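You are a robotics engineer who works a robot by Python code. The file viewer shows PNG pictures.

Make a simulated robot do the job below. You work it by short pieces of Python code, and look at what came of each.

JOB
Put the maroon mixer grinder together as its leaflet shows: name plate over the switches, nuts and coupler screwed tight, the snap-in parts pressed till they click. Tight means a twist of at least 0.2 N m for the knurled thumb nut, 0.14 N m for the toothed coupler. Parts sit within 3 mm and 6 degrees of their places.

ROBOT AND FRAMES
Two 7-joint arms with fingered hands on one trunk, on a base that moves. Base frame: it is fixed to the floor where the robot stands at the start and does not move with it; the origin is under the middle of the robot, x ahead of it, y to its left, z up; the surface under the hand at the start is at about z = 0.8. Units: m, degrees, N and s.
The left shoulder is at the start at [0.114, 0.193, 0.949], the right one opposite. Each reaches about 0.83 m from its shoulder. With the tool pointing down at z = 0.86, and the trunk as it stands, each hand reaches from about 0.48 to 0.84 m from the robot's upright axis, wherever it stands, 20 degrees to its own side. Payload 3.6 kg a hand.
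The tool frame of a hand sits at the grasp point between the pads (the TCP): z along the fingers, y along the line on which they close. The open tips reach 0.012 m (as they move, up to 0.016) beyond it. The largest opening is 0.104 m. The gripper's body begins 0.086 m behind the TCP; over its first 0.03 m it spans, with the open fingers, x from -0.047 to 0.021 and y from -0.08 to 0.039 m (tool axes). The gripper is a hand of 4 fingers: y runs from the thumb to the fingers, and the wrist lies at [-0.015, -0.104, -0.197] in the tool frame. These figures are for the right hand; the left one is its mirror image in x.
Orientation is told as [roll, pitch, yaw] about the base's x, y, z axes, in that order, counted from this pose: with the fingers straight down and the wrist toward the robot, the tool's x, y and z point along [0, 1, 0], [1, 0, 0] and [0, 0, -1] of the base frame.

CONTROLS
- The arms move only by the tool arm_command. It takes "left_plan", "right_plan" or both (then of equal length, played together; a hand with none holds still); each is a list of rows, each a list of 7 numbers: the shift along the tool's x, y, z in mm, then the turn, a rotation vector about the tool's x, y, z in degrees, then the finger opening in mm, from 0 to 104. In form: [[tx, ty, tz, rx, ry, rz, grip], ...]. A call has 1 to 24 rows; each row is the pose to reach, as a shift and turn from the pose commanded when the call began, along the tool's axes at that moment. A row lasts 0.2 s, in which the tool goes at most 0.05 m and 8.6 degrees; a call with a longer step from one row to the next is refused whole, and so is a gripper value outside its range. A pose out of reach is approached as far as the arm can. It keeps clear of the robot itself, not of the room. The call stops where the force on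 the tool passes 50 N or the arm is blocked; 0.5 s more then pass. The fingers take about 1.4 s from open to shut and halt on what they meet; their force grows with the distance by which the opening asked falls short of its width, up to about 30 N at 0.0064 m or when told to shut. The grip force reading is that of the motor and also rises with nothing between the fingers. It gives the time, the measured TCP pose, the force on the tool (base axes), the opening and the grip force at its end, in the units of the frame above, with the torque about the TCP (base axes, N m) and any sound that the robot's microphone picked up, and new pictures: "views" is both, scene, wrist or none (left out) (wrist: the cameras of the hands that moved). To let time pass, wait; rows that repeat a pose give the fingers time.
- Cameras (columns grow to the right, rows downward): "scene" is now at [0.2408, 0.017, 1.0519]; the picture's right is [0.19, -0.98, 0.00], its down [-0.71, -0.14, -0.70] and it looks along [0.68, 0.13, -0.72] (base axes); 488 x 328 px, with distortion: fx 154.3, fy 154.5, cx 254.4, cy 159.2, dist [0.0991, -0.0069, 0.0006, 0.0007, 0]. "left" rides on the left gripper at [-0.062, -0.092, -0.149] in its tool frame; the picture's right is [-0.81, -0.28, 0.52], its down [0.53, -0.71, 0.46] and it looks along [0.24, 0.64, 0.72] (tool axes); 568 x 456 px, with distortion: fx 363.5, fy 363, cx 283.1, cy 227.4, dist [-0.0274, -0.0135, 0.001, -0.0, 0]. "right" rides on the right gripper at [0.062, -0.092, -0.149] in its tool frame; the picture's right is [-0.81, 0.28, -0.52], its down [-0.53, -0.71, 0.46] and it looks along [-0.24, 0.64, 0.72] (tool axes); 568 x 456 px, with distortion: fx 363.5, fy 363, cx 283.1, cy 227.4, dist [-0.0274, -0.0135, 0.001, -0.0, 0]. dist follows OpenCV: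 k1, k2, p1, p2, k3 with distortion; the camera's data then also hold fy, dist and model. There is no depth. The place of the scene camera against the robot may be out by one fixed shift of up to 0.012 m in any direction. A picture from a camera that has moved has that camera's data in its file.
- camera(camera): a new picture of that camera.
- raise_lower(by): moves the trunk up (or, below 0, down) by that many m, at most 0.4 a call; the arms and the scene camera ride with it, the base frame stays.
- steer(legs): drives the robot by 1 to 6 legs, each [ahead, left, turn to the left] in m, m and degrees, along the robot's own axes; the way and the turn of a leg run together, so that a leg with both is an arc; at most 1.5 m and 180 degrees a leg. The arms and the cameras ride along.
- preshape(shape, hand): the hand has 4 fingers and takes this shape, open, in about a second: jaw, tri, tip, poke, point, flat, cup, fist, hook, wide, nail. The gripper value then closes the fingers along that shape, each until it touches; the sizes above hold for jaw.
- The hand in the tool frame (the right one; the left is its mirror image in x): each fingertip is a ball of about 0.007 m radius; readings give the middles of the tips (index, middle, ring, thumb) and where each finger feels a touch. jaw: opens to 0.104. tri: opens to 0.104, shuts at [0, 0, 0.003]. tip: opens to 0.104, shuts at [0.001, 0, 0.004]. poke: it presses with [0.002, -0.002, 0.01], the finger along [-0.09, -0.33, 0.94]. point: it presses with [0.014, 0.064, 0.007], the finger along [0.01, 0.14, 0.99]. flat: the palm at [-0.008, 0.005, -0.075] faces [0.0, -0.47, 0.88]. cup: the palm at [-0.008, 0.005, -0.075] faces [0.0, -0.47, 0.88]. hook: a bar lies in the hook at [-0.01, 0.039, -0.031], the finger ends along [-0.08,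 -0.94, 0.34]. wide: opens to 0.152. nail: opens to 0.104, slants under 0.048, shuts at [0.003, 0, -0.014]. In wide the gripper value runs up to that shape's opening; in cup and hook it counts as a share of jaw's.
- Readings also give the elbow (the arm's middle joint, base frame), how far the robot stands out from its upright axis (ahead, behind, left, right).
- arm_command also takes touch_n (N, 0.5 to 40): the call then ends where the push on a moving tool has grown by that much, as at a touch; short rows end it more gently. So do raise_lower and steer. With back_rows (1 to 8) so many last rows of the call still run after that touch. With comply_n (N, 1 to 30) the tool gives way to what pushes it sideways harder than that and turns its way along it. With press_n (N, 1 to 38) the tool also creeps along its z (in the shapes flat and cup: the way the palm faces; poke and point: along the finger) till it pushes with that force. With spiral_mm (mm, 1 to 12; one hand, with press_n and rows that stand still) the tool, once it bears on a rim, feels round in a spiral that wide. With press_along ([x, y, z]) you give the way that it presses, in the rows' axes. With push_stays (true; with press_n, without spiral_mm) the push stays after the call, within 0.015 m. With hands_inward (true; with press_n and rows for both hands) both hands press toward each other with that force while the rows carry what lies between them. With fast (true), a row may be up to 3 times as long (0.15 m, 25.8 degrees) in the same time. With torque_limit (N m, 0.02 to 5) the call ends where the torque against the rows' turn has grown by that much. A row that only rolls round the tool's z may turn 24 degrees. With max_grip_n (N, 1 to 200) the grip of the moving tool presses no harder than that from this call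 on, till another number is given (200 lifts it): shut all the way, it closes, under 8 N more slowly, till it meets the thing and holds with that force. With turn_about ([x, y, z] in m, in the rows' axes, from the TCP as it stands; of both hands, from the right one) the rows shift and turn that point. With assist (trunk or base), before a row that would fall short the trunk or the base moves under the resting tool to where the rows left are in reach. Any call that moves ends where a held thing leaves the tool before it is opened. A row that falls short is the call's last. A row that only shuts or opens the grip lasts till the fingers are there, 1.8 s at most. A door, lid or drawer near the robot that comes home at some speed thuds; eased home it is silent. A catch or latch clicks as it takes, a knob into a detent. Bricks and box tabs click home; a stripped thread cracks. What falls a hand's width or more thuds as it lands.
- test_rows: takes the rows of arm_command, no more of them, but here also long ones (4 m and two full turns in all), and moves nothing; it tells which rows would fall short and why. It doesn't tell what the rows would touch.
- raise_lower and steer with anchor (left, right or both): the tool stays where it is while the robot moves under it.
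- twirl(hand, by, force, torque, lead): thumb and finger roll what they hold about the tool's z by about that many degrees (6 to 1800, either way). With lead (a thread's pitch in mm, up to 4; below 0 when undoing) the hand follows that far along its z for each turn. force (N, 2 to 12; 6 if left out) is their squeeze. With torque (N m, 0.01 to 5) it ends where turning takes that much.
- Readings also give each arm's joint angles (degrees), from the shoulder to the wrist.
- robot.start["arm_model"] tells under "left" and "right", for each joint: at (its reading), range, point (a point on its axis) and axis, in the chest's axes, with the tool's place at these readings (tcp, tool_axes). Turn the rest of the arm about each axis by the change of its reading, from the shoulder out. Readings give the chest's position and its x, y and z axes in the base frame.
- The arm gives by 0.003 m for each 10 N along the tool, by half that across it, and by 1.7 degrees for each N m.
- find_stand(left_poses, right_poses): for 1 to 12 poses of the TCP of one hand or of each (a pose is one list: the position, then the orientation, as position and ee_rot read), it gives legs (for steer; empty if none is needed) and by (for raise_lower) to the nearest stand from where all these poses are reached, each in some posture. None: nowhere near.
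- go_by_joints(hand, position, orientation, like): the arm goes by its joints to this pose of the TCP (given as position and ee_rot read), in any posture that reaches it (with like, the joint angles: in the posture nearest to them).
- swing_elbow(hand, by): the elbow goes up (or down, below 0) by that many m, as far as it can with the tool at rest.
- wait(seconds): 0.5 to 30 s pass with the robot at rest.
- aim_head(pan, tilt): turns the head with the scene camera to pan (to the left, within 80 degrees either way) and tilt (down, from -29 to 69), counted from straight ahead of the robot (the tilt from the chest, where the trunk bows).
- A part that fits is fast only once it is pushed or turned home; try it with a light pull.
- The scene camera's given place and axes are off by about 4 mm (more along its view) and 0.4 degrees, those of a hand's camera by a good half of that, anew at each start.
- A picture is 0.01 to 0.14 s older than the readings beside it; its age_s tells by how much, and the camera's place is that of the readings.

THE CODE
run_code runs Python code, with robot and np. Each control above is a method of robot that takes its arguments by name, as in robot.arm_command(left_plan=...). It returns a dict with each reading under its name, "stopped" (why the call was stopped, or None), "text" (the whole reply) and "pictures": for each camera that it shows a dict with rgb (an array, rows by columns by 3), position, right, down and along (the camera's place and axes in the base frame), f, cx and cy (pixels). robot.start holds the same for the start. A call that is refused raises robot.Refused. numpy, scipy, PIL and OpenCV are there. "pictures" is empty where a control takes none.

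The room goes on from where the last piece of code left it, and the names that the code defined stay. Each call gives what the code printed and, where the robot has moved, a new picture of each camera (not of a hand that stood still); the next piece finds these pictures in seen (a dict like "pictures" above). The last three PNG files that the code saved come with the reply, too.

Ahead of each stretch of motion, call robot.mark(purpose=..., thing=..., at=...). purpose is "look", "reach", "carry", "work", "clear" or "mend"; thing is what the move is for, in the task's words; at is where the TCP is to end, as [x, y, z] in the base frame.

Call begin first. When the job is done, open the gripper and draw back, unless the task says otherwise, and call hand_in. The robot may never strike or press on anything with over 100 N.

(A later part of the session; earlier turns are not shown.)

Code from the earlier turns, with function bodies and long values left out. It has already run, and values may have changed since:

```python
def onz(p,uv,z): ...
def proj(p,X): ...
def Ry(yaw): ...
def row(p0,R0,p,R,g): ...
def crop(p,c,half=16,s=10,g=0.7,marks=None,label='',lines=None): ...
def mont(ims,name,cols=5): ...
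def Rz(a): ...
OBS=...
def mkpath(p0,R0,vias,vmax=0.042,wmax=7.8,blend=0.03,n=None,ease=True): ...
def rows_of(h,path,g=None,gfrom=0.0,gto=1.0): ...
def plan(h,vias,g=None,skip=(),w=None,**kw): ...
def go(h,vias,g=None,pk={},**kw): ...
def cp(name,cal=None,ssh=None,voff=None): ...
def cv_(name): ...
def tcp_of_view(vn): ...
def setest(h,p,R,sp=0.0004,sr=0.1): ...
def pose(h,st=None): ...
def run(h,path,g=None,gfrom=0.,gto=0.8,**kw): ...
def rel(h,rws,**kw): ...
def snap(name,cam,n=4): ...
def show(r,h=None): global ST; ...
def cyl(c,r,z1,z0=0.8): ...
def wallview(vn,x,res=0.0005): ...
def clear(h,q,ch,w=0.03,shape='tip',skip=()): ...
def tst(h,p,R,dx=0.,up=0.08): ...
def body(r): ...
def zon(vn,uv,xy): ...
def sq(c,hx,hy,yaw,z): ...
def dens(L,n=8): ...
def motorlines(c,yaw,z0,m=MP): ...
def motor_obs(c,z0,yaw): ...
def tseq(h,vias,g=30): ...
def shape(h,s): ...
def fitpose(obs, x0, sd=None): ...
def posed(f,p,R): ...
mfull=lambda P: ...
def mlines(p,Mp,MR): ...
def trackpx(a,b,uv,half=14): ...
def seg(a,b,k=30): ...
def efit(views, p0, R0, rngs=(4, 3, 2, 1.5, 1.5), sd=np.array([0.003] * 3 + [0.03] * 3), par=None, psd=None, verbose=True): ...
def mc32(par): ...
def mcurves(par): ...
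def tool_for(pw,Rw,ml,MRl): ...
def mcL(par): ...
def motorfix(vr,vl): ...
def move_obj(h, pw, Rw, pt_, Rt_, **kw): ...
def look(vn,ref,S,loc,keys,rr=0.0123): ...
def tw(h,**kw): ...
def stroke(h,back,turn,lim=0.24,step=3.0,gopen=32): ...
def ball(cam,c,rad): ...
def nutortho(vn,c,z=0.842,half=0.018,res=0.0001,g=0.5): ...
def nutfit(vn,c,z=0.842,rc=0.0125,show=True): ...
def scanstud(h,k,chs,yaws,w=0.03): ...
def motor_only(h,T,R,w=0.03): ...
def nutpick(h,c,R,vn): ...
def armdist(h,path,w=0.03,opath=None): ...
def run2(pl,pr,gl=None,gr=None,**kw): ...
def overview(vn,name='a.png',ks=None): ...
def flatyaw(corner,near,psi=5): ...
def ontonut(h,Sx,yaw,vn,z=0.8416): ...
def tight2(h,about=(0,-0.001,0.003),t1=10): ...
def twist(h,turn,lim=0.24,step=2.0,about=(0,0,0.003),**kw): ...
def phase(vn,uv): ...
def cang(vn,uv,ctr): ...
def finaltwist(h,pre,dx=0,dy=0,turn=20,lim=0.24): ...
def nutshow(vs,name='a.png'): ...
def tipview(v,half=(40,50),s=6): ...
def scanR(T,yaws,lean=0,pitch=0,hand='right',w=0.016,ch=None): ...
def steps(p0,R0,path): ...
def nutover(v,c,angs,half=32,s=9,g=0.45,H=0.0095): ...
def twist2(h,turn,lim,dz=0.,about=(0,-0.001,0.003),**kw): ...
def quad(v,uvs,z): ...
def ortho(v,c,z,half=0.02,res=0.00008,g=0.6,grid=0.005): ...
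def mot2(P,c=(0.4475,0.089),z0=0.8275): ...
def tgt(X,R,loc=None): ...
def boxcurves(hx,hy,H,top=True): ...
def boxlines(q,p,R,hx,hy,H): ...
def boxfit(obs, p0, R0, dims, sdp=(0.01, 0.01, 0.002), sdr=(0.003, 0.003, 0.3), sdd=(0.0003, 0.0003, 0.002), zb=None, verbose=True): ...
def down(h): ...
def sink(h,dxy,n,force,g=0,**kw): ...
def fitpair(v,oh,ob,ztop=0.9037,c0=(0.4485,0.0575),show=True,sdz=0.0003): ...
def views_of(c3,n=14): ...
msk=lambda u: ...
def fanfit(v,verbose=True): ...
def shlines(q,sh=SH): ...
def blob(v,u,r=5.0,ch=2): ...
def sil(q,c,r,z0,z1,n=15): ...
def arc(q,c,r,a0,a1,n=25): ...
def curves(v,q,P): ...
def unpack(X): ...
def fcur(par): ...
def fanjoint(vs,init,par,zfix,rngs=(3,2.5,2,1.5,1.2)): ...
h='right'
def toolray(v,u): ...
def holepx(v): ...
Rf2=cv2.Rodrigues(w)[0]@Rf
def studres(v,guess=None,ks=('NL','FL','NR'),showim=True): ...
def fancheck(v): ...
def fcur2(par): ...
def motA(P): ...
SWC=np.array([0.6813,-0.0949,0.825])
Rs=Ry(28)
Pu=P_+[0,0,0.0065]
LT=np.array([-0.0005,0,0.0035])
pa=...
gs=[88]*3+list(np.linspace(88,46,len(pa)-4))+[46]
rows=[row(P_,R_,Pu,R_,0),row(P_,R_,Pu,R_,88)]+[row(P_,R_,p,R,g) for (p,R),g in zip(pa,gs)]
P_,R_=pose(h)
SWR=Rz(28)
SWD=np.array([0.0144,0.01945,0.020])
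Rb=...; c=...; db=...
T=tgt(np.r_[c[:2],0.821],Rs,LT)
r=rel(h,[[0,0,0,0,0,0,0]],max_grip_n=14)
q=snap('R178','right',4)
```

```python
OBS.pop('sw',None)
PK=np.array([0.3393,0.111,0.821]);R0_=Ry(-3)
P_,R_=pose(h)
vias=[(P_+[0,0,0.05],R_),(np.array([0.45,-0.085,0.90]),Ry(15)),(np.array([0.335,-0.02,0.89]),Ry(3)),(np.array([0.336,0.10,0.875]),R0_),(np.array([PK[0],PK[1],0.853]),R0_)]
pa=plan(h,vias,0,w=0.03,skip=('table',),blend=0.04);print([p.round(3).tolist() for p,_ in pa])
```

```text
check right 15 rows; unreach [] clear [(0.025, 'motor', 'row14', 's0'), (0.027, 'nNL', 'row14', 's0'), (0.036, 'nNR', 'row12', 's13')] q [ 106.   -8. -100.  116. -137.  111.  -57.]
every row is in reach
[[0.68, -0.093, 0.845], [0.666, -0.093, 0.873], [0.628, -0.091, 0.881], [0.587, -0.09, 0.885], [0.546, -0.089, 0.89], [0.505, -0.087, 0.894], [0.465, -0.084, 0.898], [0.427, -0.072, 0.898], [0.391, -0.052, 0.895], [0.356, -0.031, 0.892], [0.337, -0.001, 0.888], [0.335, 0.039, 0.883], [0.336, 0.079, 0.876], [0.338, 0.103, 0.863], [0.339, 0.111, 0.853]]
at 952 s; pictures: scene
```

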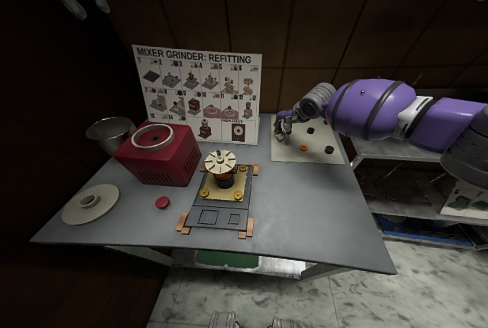

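```python
print(robot.test_rows(right_plan=rows_of(h,pa+[(np.array([PK[0],PK[1],0.828]),R0_)],0))['text'].split('\n')[0])
robot.mark(purpose='carry',thing='white rotary switch',at=[0.3393,0.111,0.834])
r=run(h,pa,0)
q=snap('R179','right',6)
def rect(c,hx,hy,R=np.eye(3)): return np.array(c)+np.array([[hx,hy,0],[hx,-hy,0],[-hx,-hy,0],[-hx,hy,0],[hx,hy,0]])@R.T
mont([crop(q,(260,305),(75,70),7,g=0.45,lines=[proj(q,rect(PK,0.0172,0.023))])],'a.png',1)
```

```text
every row is in reach
t 955.9 right [0.3379, 0.1094, 0.8542] [-0.3, 0.2, -3.1] F [0.9, 0.1, 0.3] T [-0.04, 0.01, -0.01] w 0.0246 gf 13.9 q [106, -8, -100, 116, -136, 111, -57] el [ 0.38 -0.15  1.07]
  >> right_touch: [[0.0088, 0.0134, 0.0039], [-0.0078, 0.0148, 0.004], -, [0.0004, -0.016, 0.0025]]
   est [0.3383 0.1099 0.8538] [-0.22  0.14 -3.07]
at 956 s; pictures: scene, right, a.png
```

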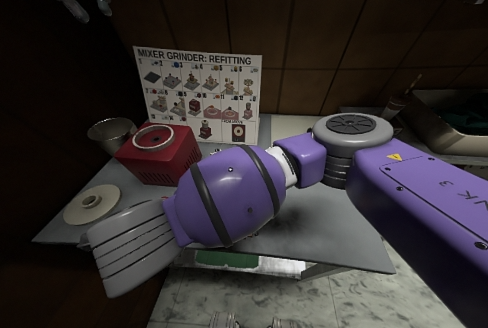

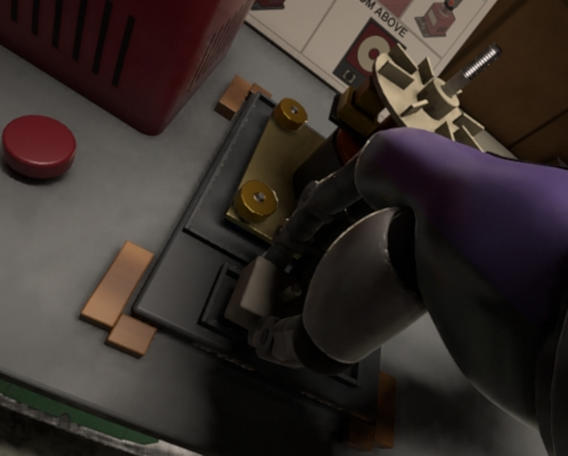

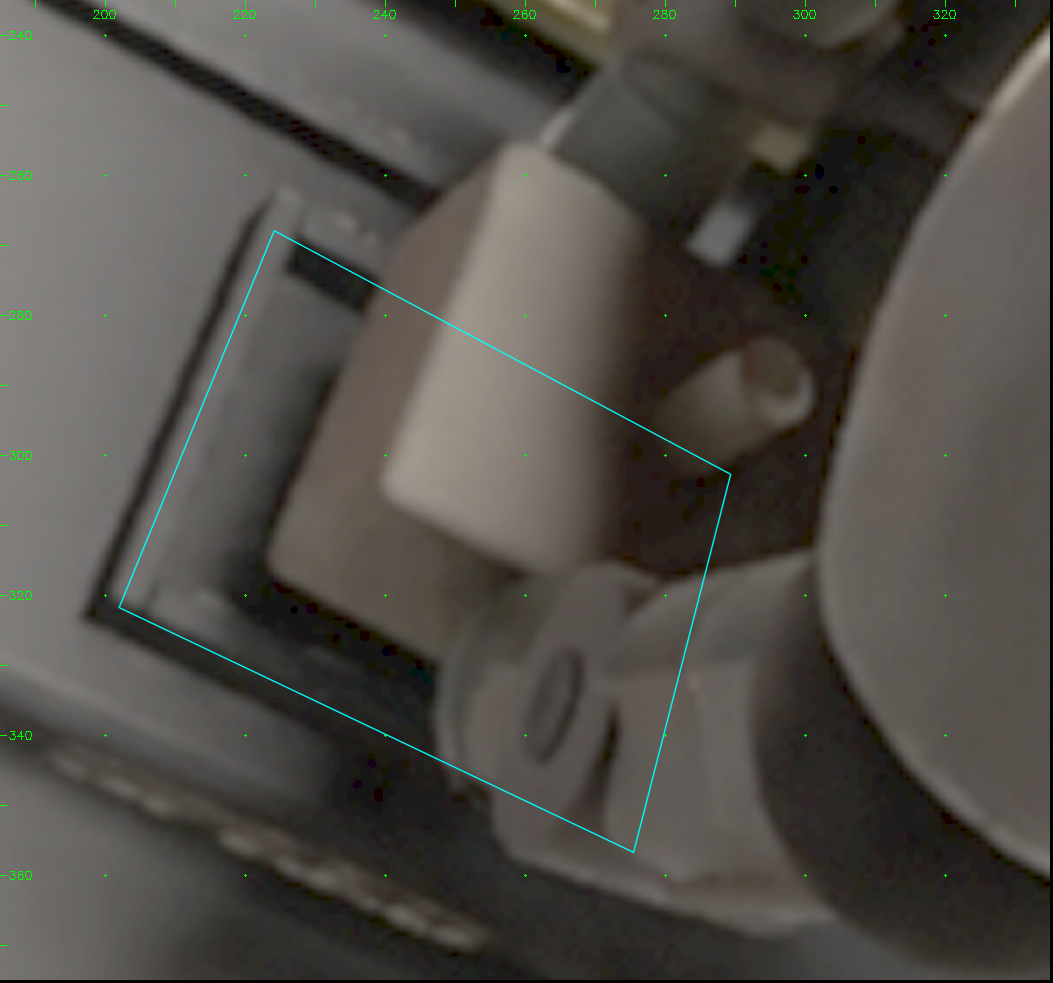

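```python
mont([ortho(v,(0.339,0.111),0.821,half=0.03,res=0.0001,g=0.42,grid=0.005) for v in ('R114','R116','R132','R179')],'a.png',2)
mont([crop(cp('R114'),(112,312),(80,70),6,g=0.45),crop(cp('R179'),(232,297),(40,45),10,g=0.4)],'b.png',2)
```

```text
at 956 s; pictures: a.png, b.png
```

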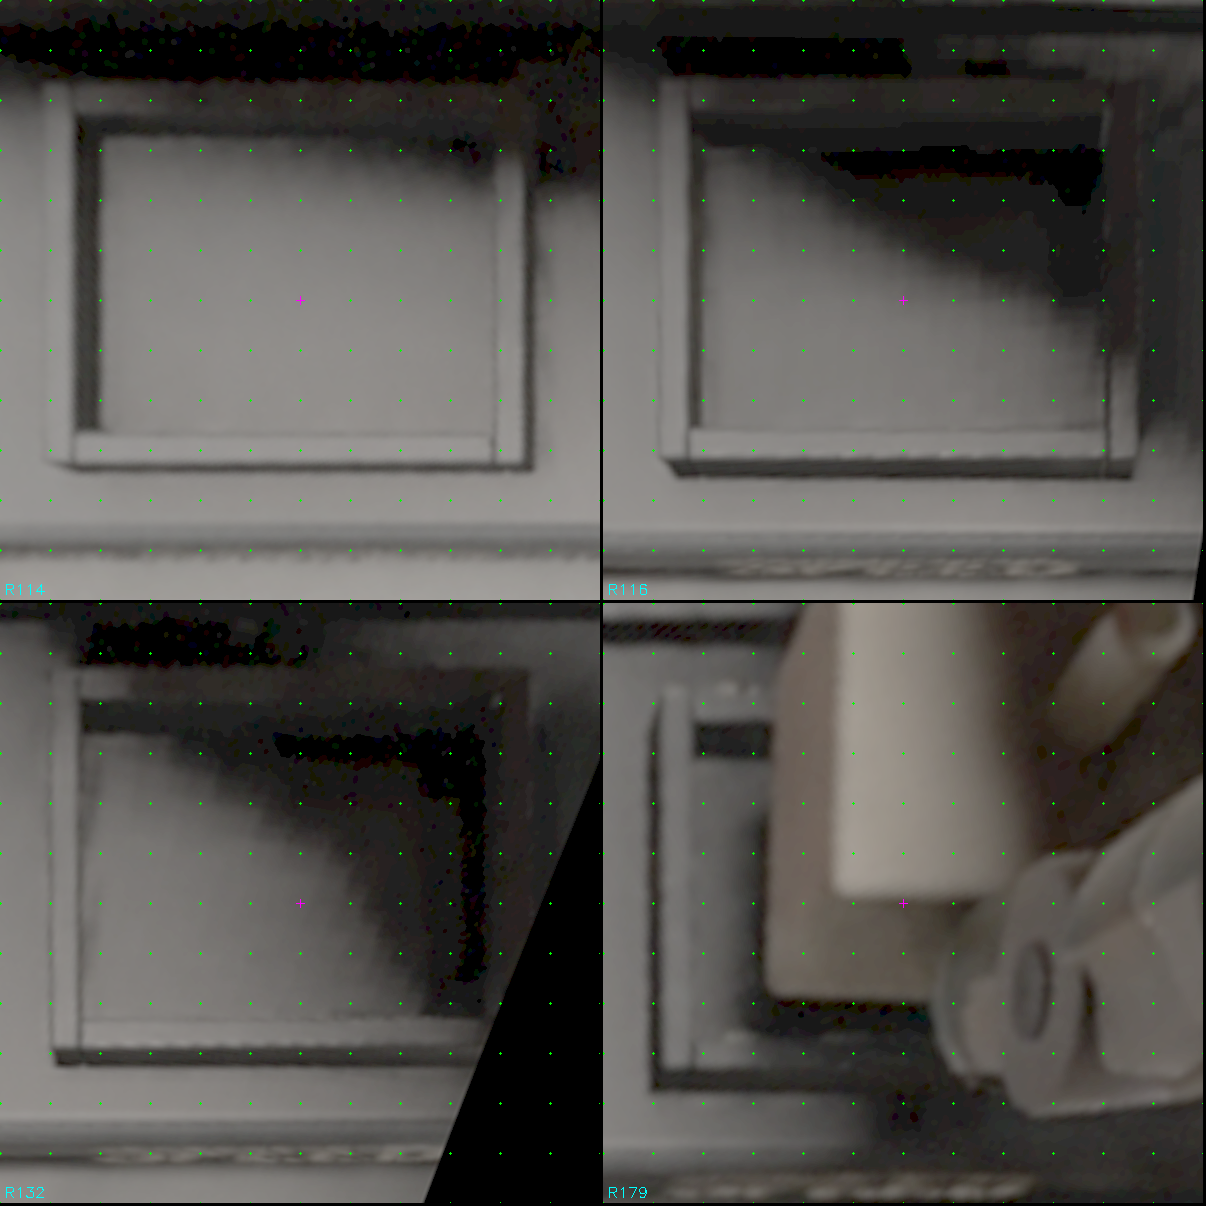

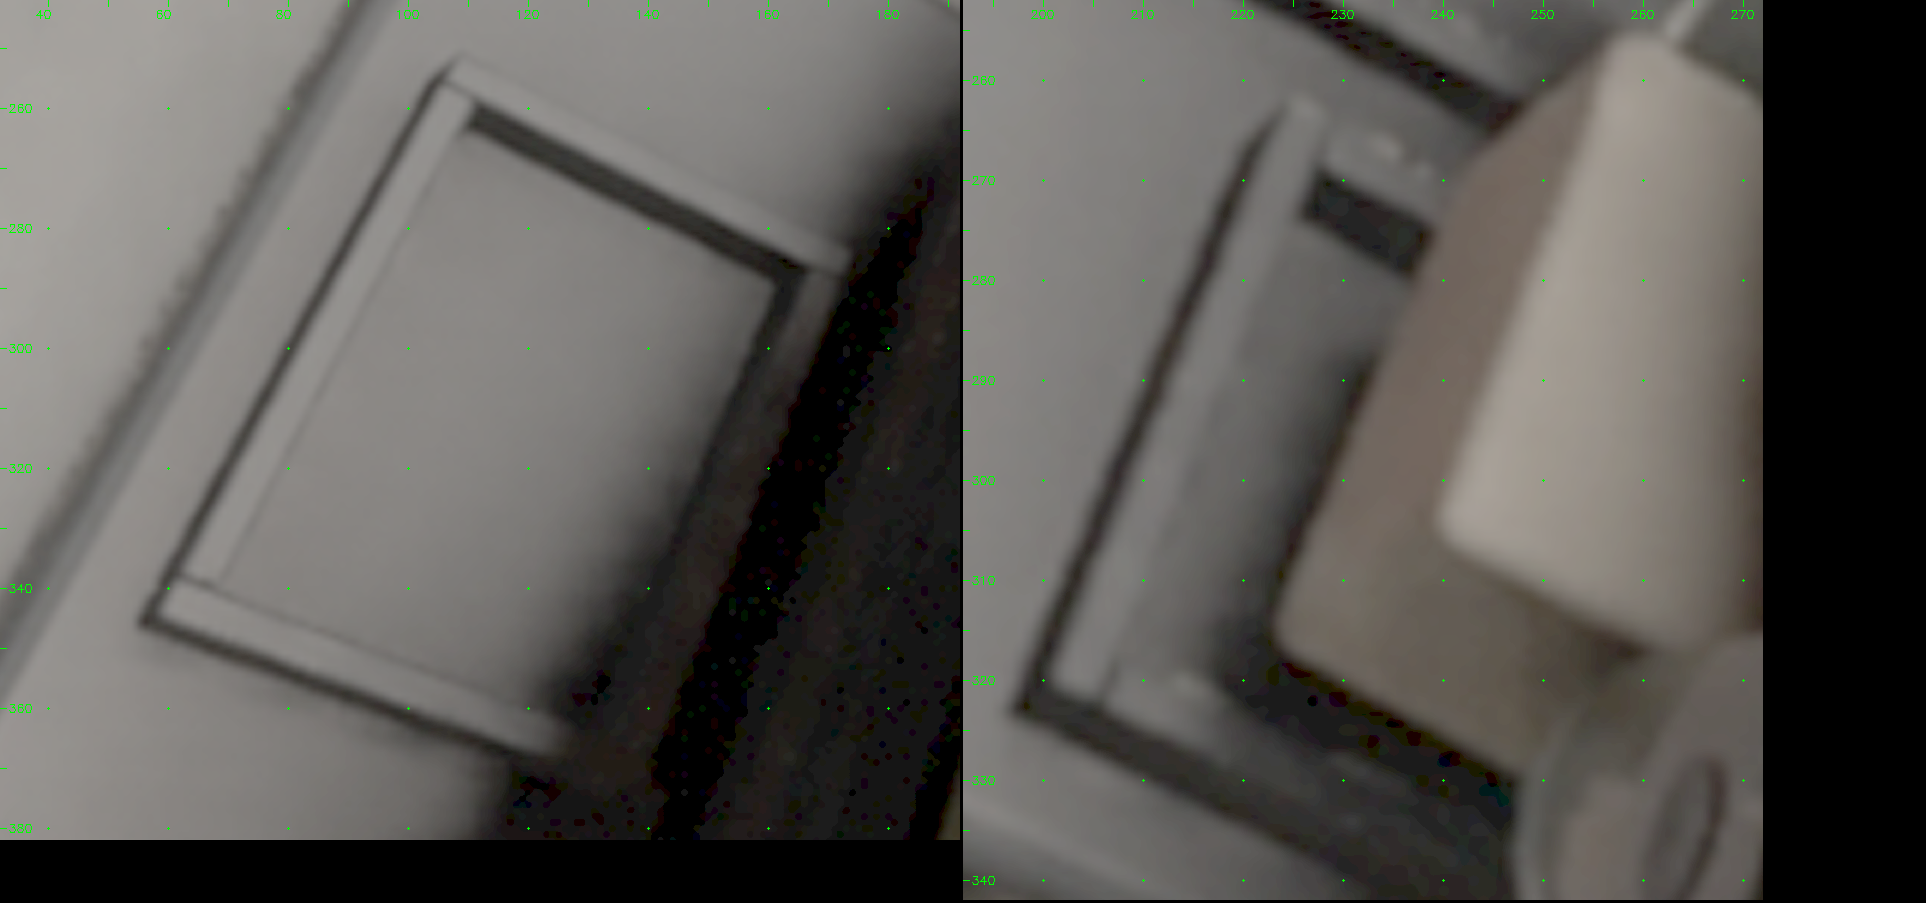

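```python
P_,R_=tcp_of_view('R179')
c,Rb,db=boxfit([(q,[(1,1,0,257.8,254.3),(-1,1,0,238.8,305.8),(-1,1,1,222.5,317.2),(1,1,1,242,268.3)])],P_+[0,0,0.0],Rz(0),(0.0146,0.0196,0.020),sdp=(.003,.003,.0007),sdr=(.02,.02,.2),sdd=(.0003,.0003,.0003))
print('tool',(R_.T@(c-P_)*1000).round(2))
bot=c-Rb[:,2]*db[2];print(bot, onz(q,np.array([296,289.2]),c[2]+0.0107))
PK=np.array([0.3414,0.1111,0.821])
mont([crop(q,(260,300),(70,60),7,g=0.45,lines=boxlines(q,c,Rb,*db)+[proj(q,rect(PK,0.019,0.024)),proj(q,rect(PK,0.016,0.021))])],'a.png',1)
```

```text
box top [0.338  0.1088 0.8544] rpy [-0.8 -0.9 -0.6] dims [29.8 39.2 19.9] rms 0.17
tool [-0.87 -0.14 -0.1 ]
[0.3384 0.1085 0.8345] [0.3389 0.1079 0.8651]
at 956 s; pictures: a.png
```

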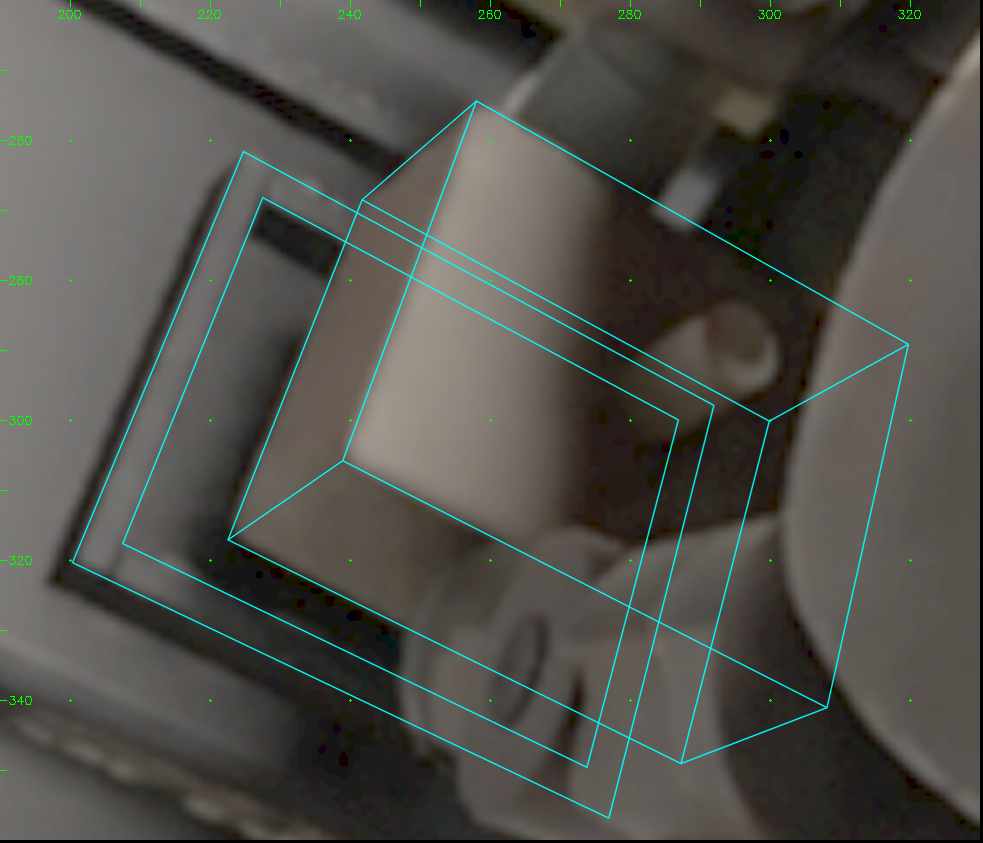

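```python
P_,R_=pose(h)
r=go(h,[(P_+[0.0030,0.0028,-0.0112],Rz(0.6)@R_)],0,pk=dict(vmax=0.006))
q=snap('R180','right',6);P2,R2=tcp_of_view('R180')
LS=(R_.T@(c-P_),R_.T@Rb)
c2,Rb2=P2+R2@LS[0],R2@LS[1];print(c2-Rb2[:,2]*0.02)
mont([crop(q,(250,295),(45,50),9,g=0.4,lines=boxlines(q,c2,Rb2,*db)+[proj(q,rect(PK,0.019,0.024))]),ortho('R180',PK[:2],0.821,half=0.03,res=0.00007,g=0.4)],'a.png',2)
```

```text
t 957.2 right [0.3432, 0.1121, 0.8422] [-0.2, 0.0, -2.5] F [-0.7, 0.2, 0.2] T [0.03, -0.05, -0.01] w 0.0246 gf 14.4 q [103, -8, -100, 114, -140, 111, -60] el [ 0.37 -0.15  1.05]
  >> right_touch: [[0.0091, 0.0147, 0.0042], [-0.0082, 0.0139, 0.0038], -, [0.0006, -0.0164, 0.0029]]
   est [0.3418 0.1123 0.8428] [-0.26  0.1  -2.48]
[0.3419 0.1115 0.8228]
at 957 s; pictures: scene, right, a.png
```

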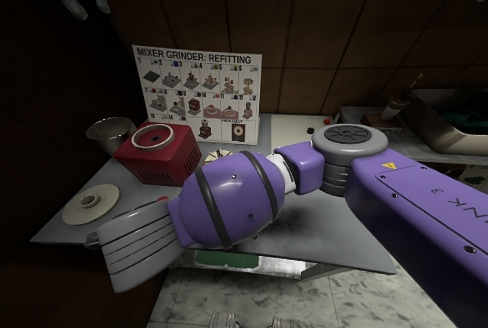

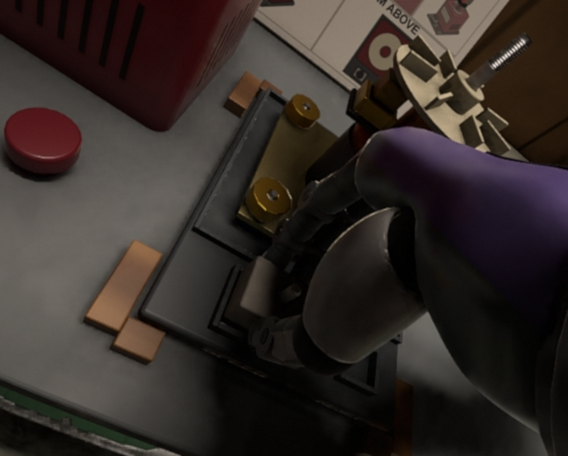

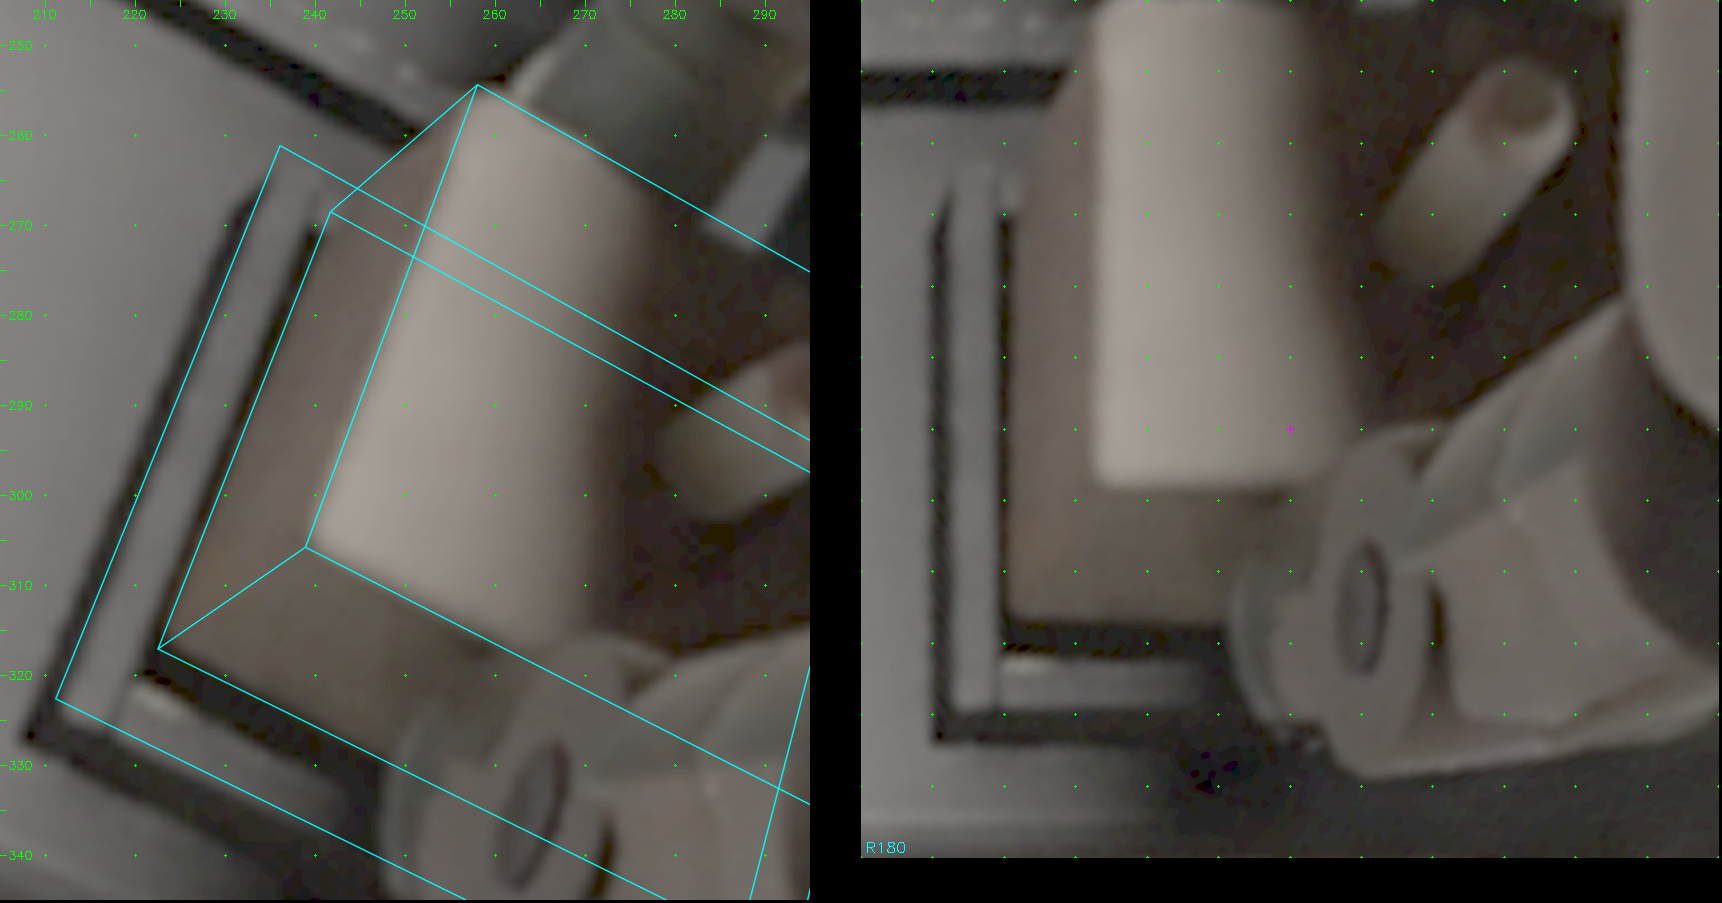

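```python
P_,R_=pose(h)
pa=[(P_+[-0.0005,-0.0008,-z],R_) for z in (0.0003,0.002,0.004,0.006,0.008,0.010,0.012)]
r=run(h,pa,0,touch_n=3)
q=snap('R181','right',6)
mont([crop(q,(250,295),(45,50),9,g=0.4),ortho('R181',PK[:2],0.821,half=0.03,res=0.00007,g=0.4)],'a.png',2)
```

```text
STOP: stopped in row 4 (right hand): the force on the tool changed by as much as was asked; the commanded pose now lies on the row's line, as far along as the tool got
t 958.5 right [0.3427, 0.1127, 0.841] [-0.1, 0.1, -2.5] F [-0.5, -0.5, 1.0] T [-0.02, -0.03, 0.04] w 0.0213 gf 14.0 q [103, -8, -100, 114, -140, 111, -60] el [ 0.38 -0.15  1.05]
  >> right_touch: [[0.0098, 0.0146, 0.0045], [-0.0092, 0.0137, 0.0027], -, [0.0, -0.0147, 0.003]]
   est [0.3419 0.1126 0.841 ] [-0.22  0.09 -2.49]
at 958 s; pictures: scene, right, a.png
```

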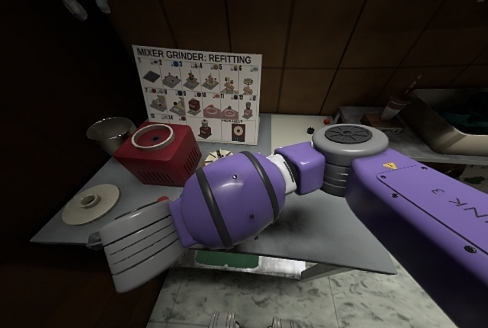

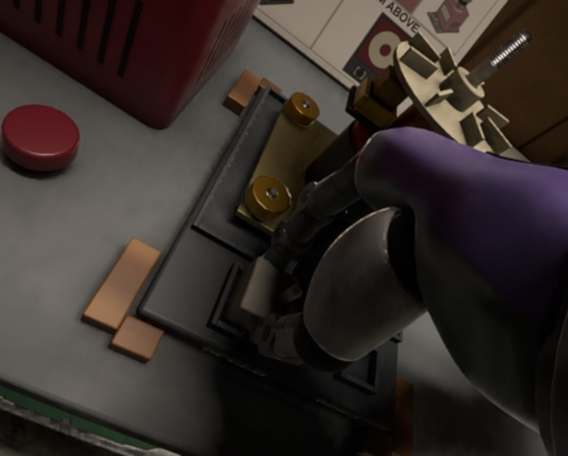

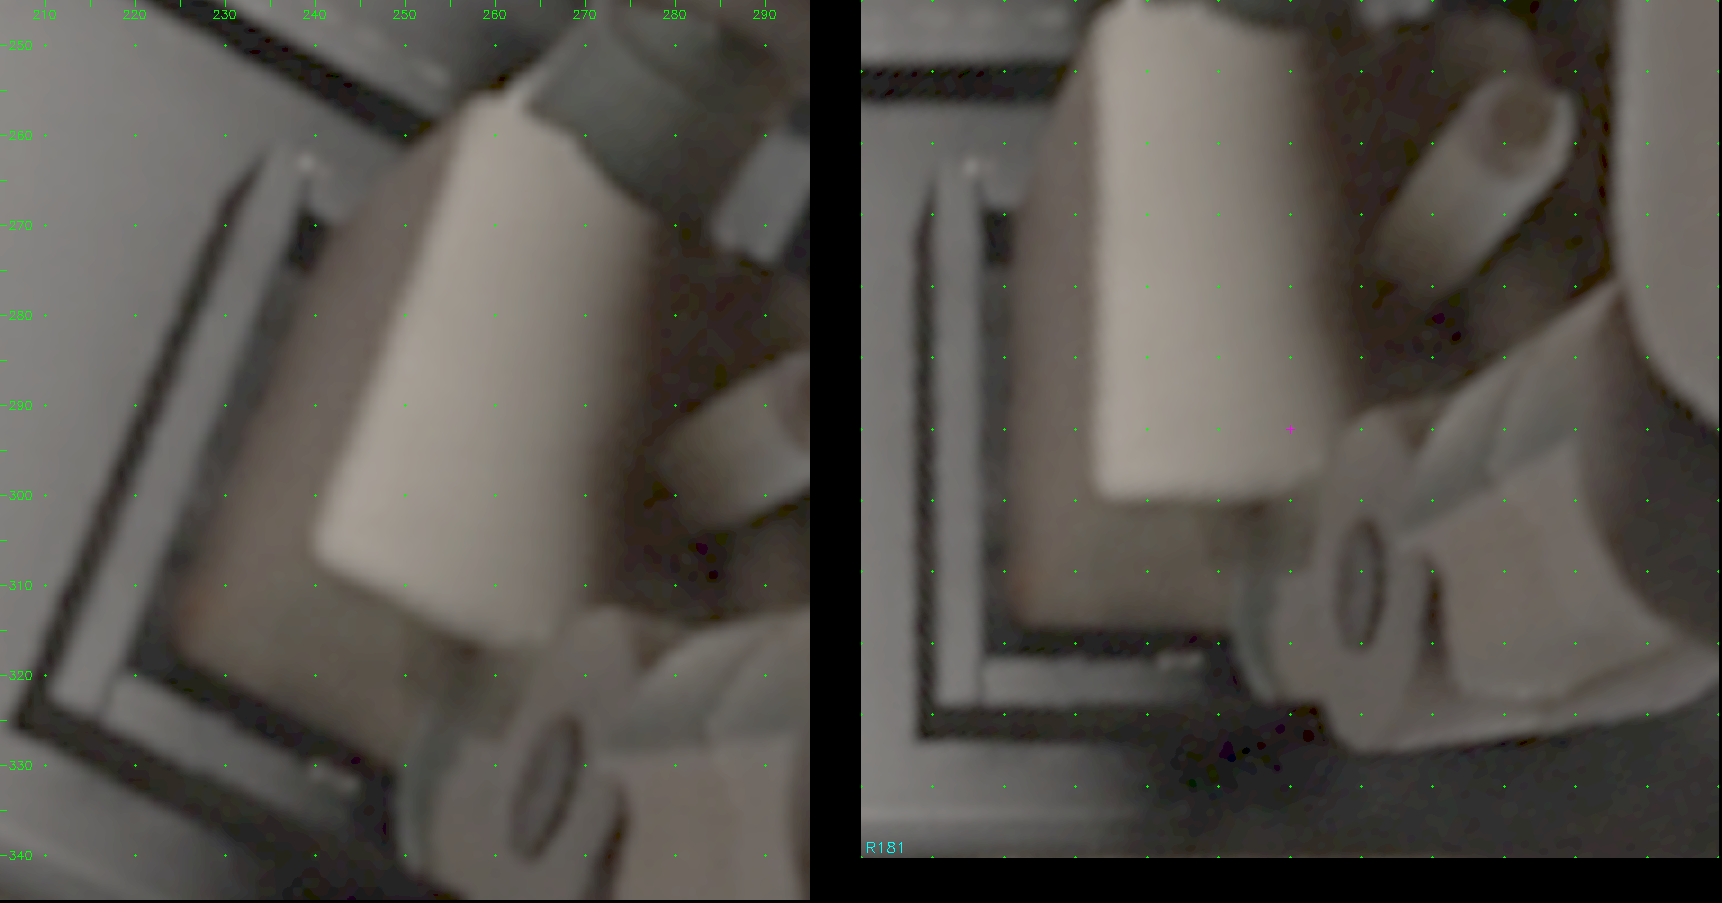

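```python
P_,R_=pose(h)
pa=[(P_+[-0.0003,0.0003,0.0015],R_),(P_+[-0.0010,0.0011,0.0015],R_),(P_+[-0.0010,0.0011,0.0015],R_)]
r=run(h,pa,0)
q=snap('R182','right',6)
mont([ortho('R182',PK[:2],0.821,half=0.03,res=0.00007,g=0.4)],'a.png',2)
```

```text
t 959.1 right [0.341, 0.1113, 0.8423] [-0.2, 0.1, -2.5] F [0.7, -0.3, 0.2] T [-0.02, 0.02, -0.03] w 0.0213 gf 13.3 q [103, -8, -100, 114, -140, 111, -60] el [ 0.37 -0.15  1.05]
  >> right_touch: [[0.0096, 0.0144, 0.0041], [-0.009, 0.0135, 0.003], -, [0.0002, -0.0156, 0.0029]]
   est [0.341  0.1133 0.8428] [-0.2  0.1 -2.5]
at 959 s; pictures: scene, a.png
```

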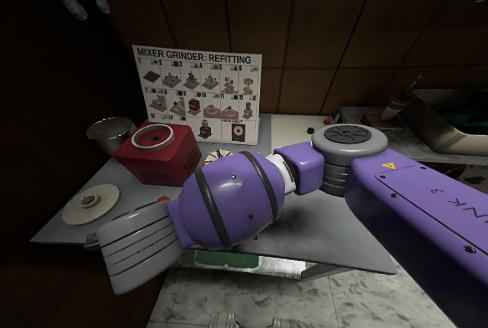

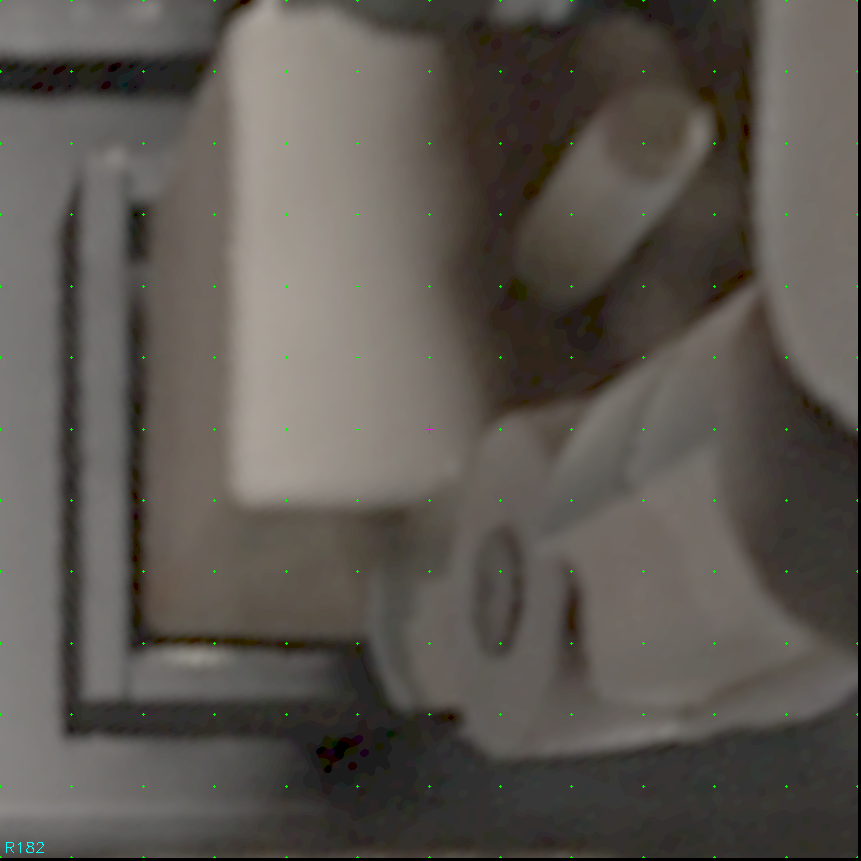

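```python
P_,R_=pose(h);R2=Rz(0.8)@R_
pa=[(P_+[0.0006,0,-z],R2) for z in (0.0,0.0015,0.003,0.005,0.007,0.009,0.011)]
r=run(h,pa,0,touch_n=3)
q=snap('R183','right',6)
mont([ortho('R183',PK[:2],0.821,half=0.03,res=0.00007,g=0.4)],'a.png',2)
```

```text
STOP: stopped in row 7 (right hand): the force on the tool changed by as much as was asked; the commanded pose now lies on the row's line, as far along as the tool got
t 961.1 right [0.342, 0.1132, 0.8337] [-0.1, 0.0, -1.8] F [-1.1, -0.2, -0.3] T [0.02, -0.03, -0.03] w 0.021 gf 13.5 q [99, -7, -100, 114, -144, 112, -63] el [ 0.37 -0.16  1.03]
  >> right_touch: [[0.0117, 0.0147, 0.0073], [-0.0092, 0.0139, 0.0035], -, [0.0, -0.0163, 0.0031]]
  >> heard: snap
   est [0.3415 0.1132 0.8337] [-0.18  0.07 -1.73]
at 961 s; pictures: scene, right, a.png
```

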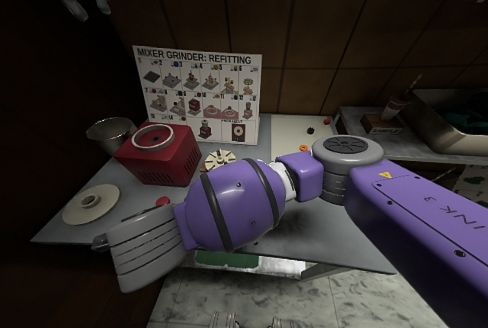

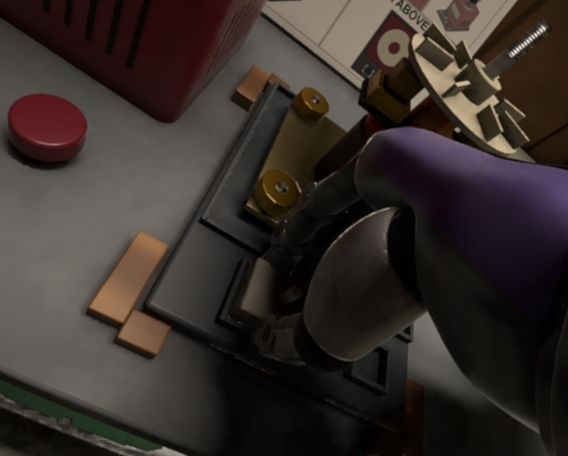

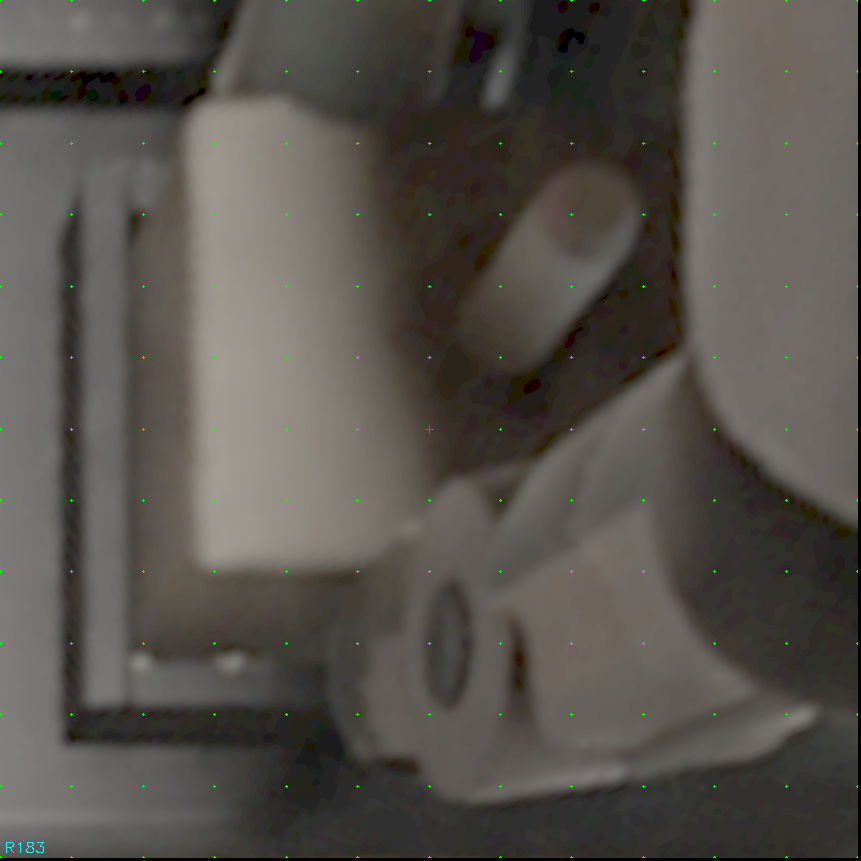

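```python
robot.mark(purpose='work',thing='white rotary switch',at=[0.3415,0.113,0.835])
r=rel(h,[[0,0,-0.6,0,0,0,0],[0,0,-1.2,0,0,0,0],[0,0,-1.6,0,0,0,0],[0,0,-1.6,0,0,0,0],[0,0,-1.6,0,0,0,0]],touch_n=3)
q=snap('R184','right',6)
mont([ortho('R183',PK[:2],0.821,half=0.03,res=0.0001,g=0.4),ortho('R184',PK[:2],0.821,half=0.03,res=0.0001,g=0.4),ortho('R183',(0.341,0.04),0.821,half=0.03,res=0.0001,g=0.35)],'a.png',3)
ims=[]
for v in ['R177','R42','R41','R21','R20','R169','R106']:
    q=cp(v);ims.append(crop(q,proj(q,np.array([0.801,-0.295,0.82])),30,7,g=0.5,label=v))
mont(ims,'b.png',4)
```

```text
STOP: stopped in row 4 (right hand): the force on the tool changed by as much as was asked; the commanded pose now lies on the row's line, as far along as the tool got
t 962.4 right [0.3418, 0.1131, 0.8339] [-0.1, 0.1, -1.7] F [-0.1, 0.0, -1.6] T [0.05, -0.04, -0.02] w 0.0208 gf 14.7 q [99, -7, -100, 114, -144, 112, -63] el [ 0.37 -0.16  1.03]
  >> right_touch: [[0.0098, 0.0142, 0.0061], [-0.009, 0.0142, 0.0035], -, [0.0001, -0.0154, 0.0024]]
   est [0.3417 0.1132 0.8339] [-0.16  0.07 -1.72]
at 962 s; pictures: scene, a.png, b.png
```

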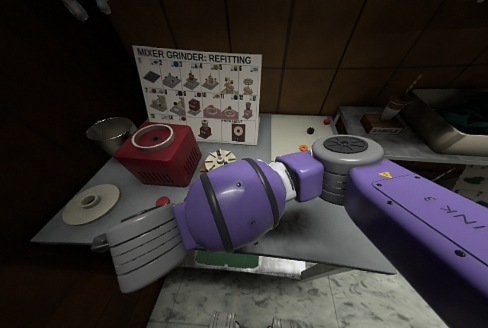

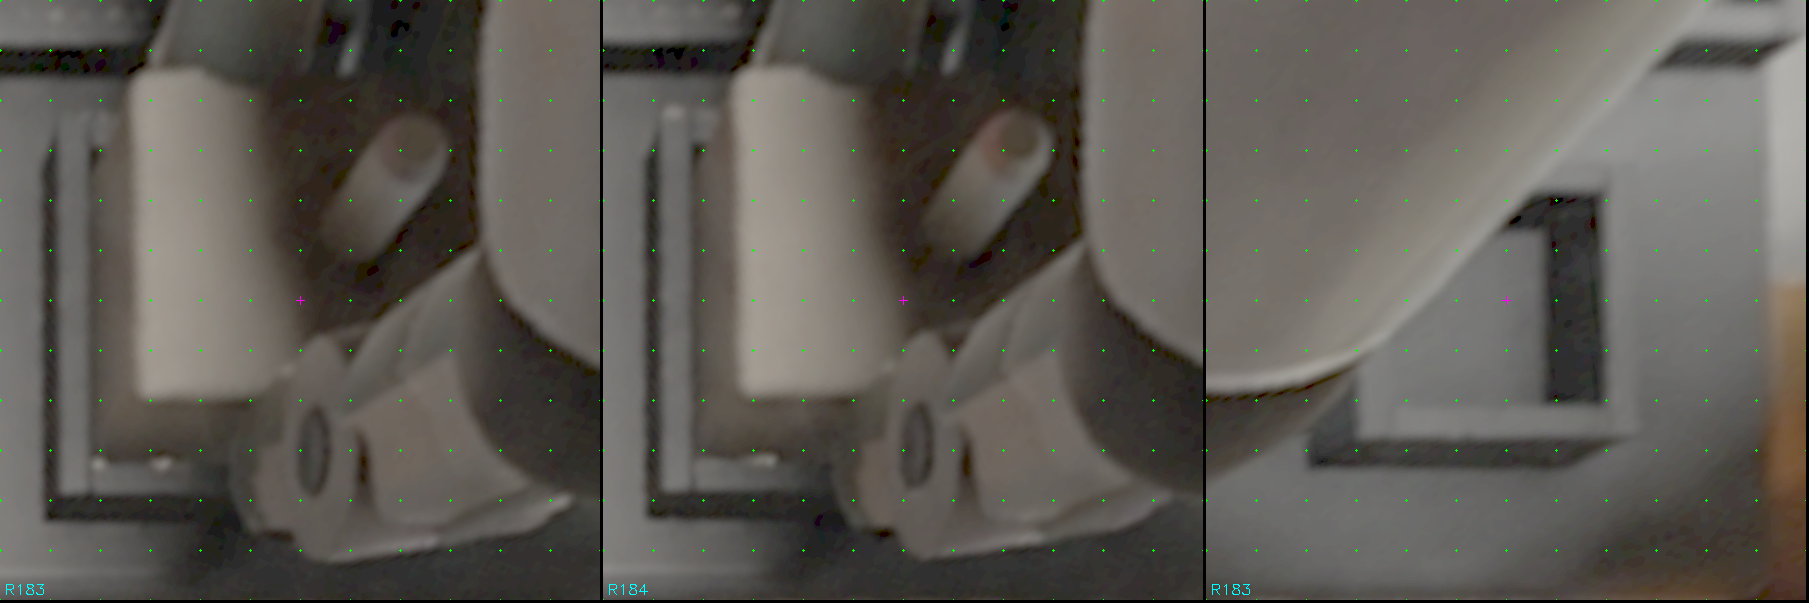

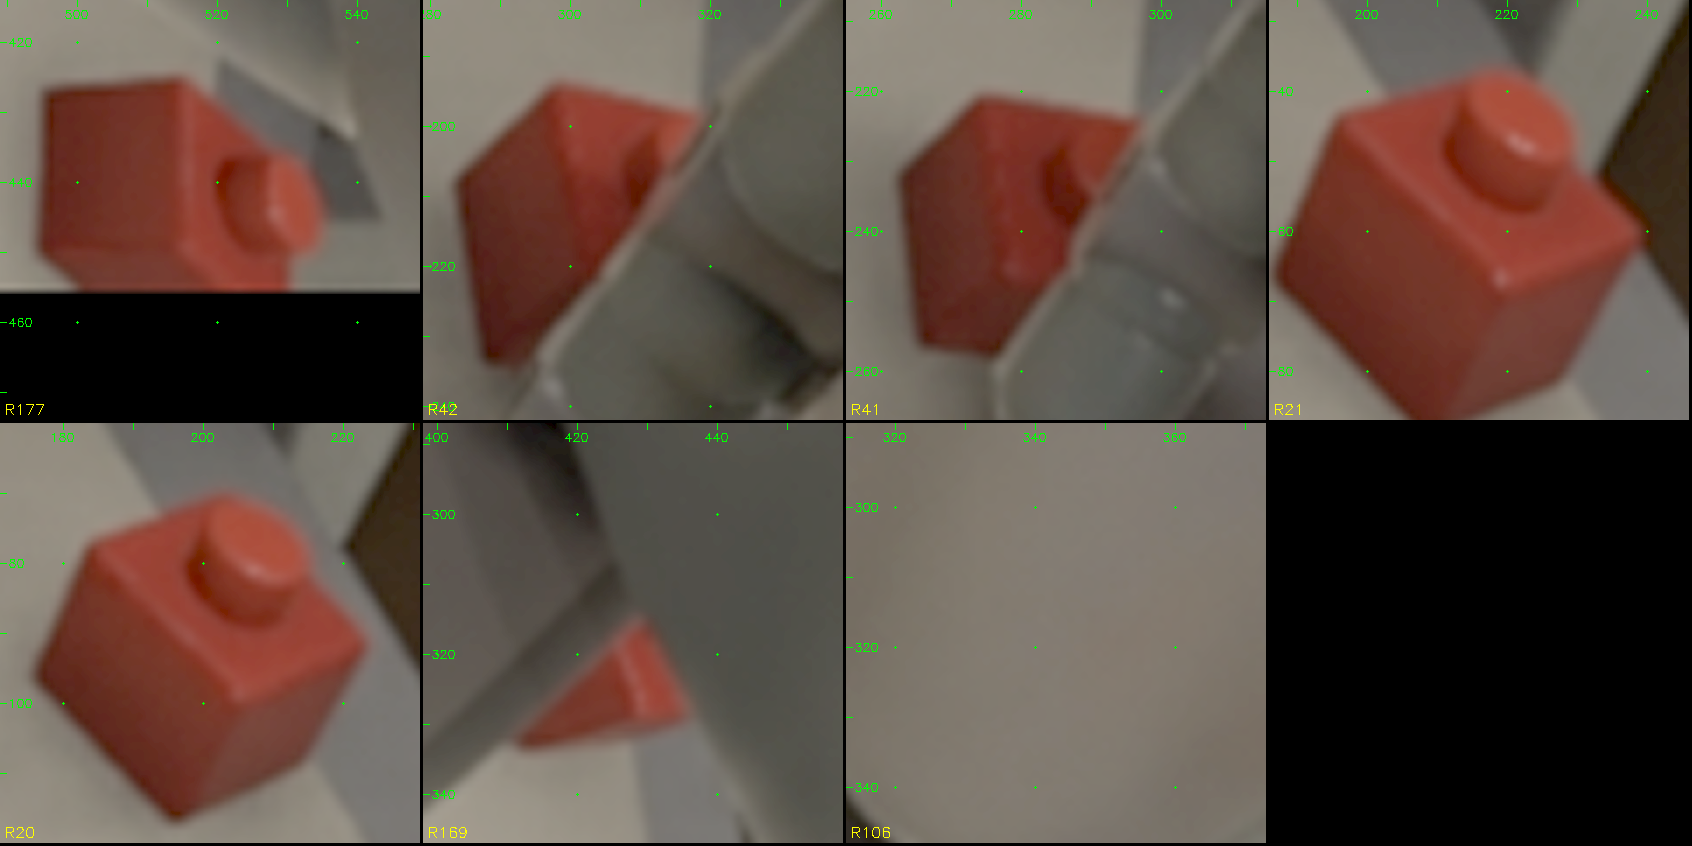

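```python
for v,us in (('R21',[(195.9,43.7),(219.4,68.6),(240,61)]),('R20',[(183.9,77.1),(204.9,100),(223.6,92)]),('R177',[(515.4,425),(514.7,449.4)])):
    print(v,onz(cv_(v),np.array(us),0.823).round(4).tolist())
for v,us in (('R21',[(186.9,66),(227.6,81.6)]),('R20',[(175.7,96),(196,117.1),(214.3,108.9)]),('R177',[(495.3,427),(494.4,449.7)])):
    print(v,onz(cv_(v),np.array(us),0.805).round(4).tolist())
```

```text
R21 [[0.8075, -0.2836, 0.823], [0.7893, -0.2891, 0.823], [0.7954, -0.3077, 0.823]]
R20 [[0.8073, -0.2835, 0.823], [0.7891, -0.2887, 0.823], [0.7945, -0.3061, 0.823]]
R177 [[0.8076, -0.2838, 0.823], [0.7895, -0.2891, 0.823]]
R21 [[0.8096, -0.2858, 0.805], [0.797, -0.3086, 0.805]]
R20 [[0.8089, -0.2848, 0.805], [0.7909, -0.2906, 0.805], [0.7962, -0.3081, 0.805]]
R177 [[0.8091, -0.2854, 0.805], [0.792, -0.291, 0.805]]
at 962 s; pictures: none, as the robot has not moved
```

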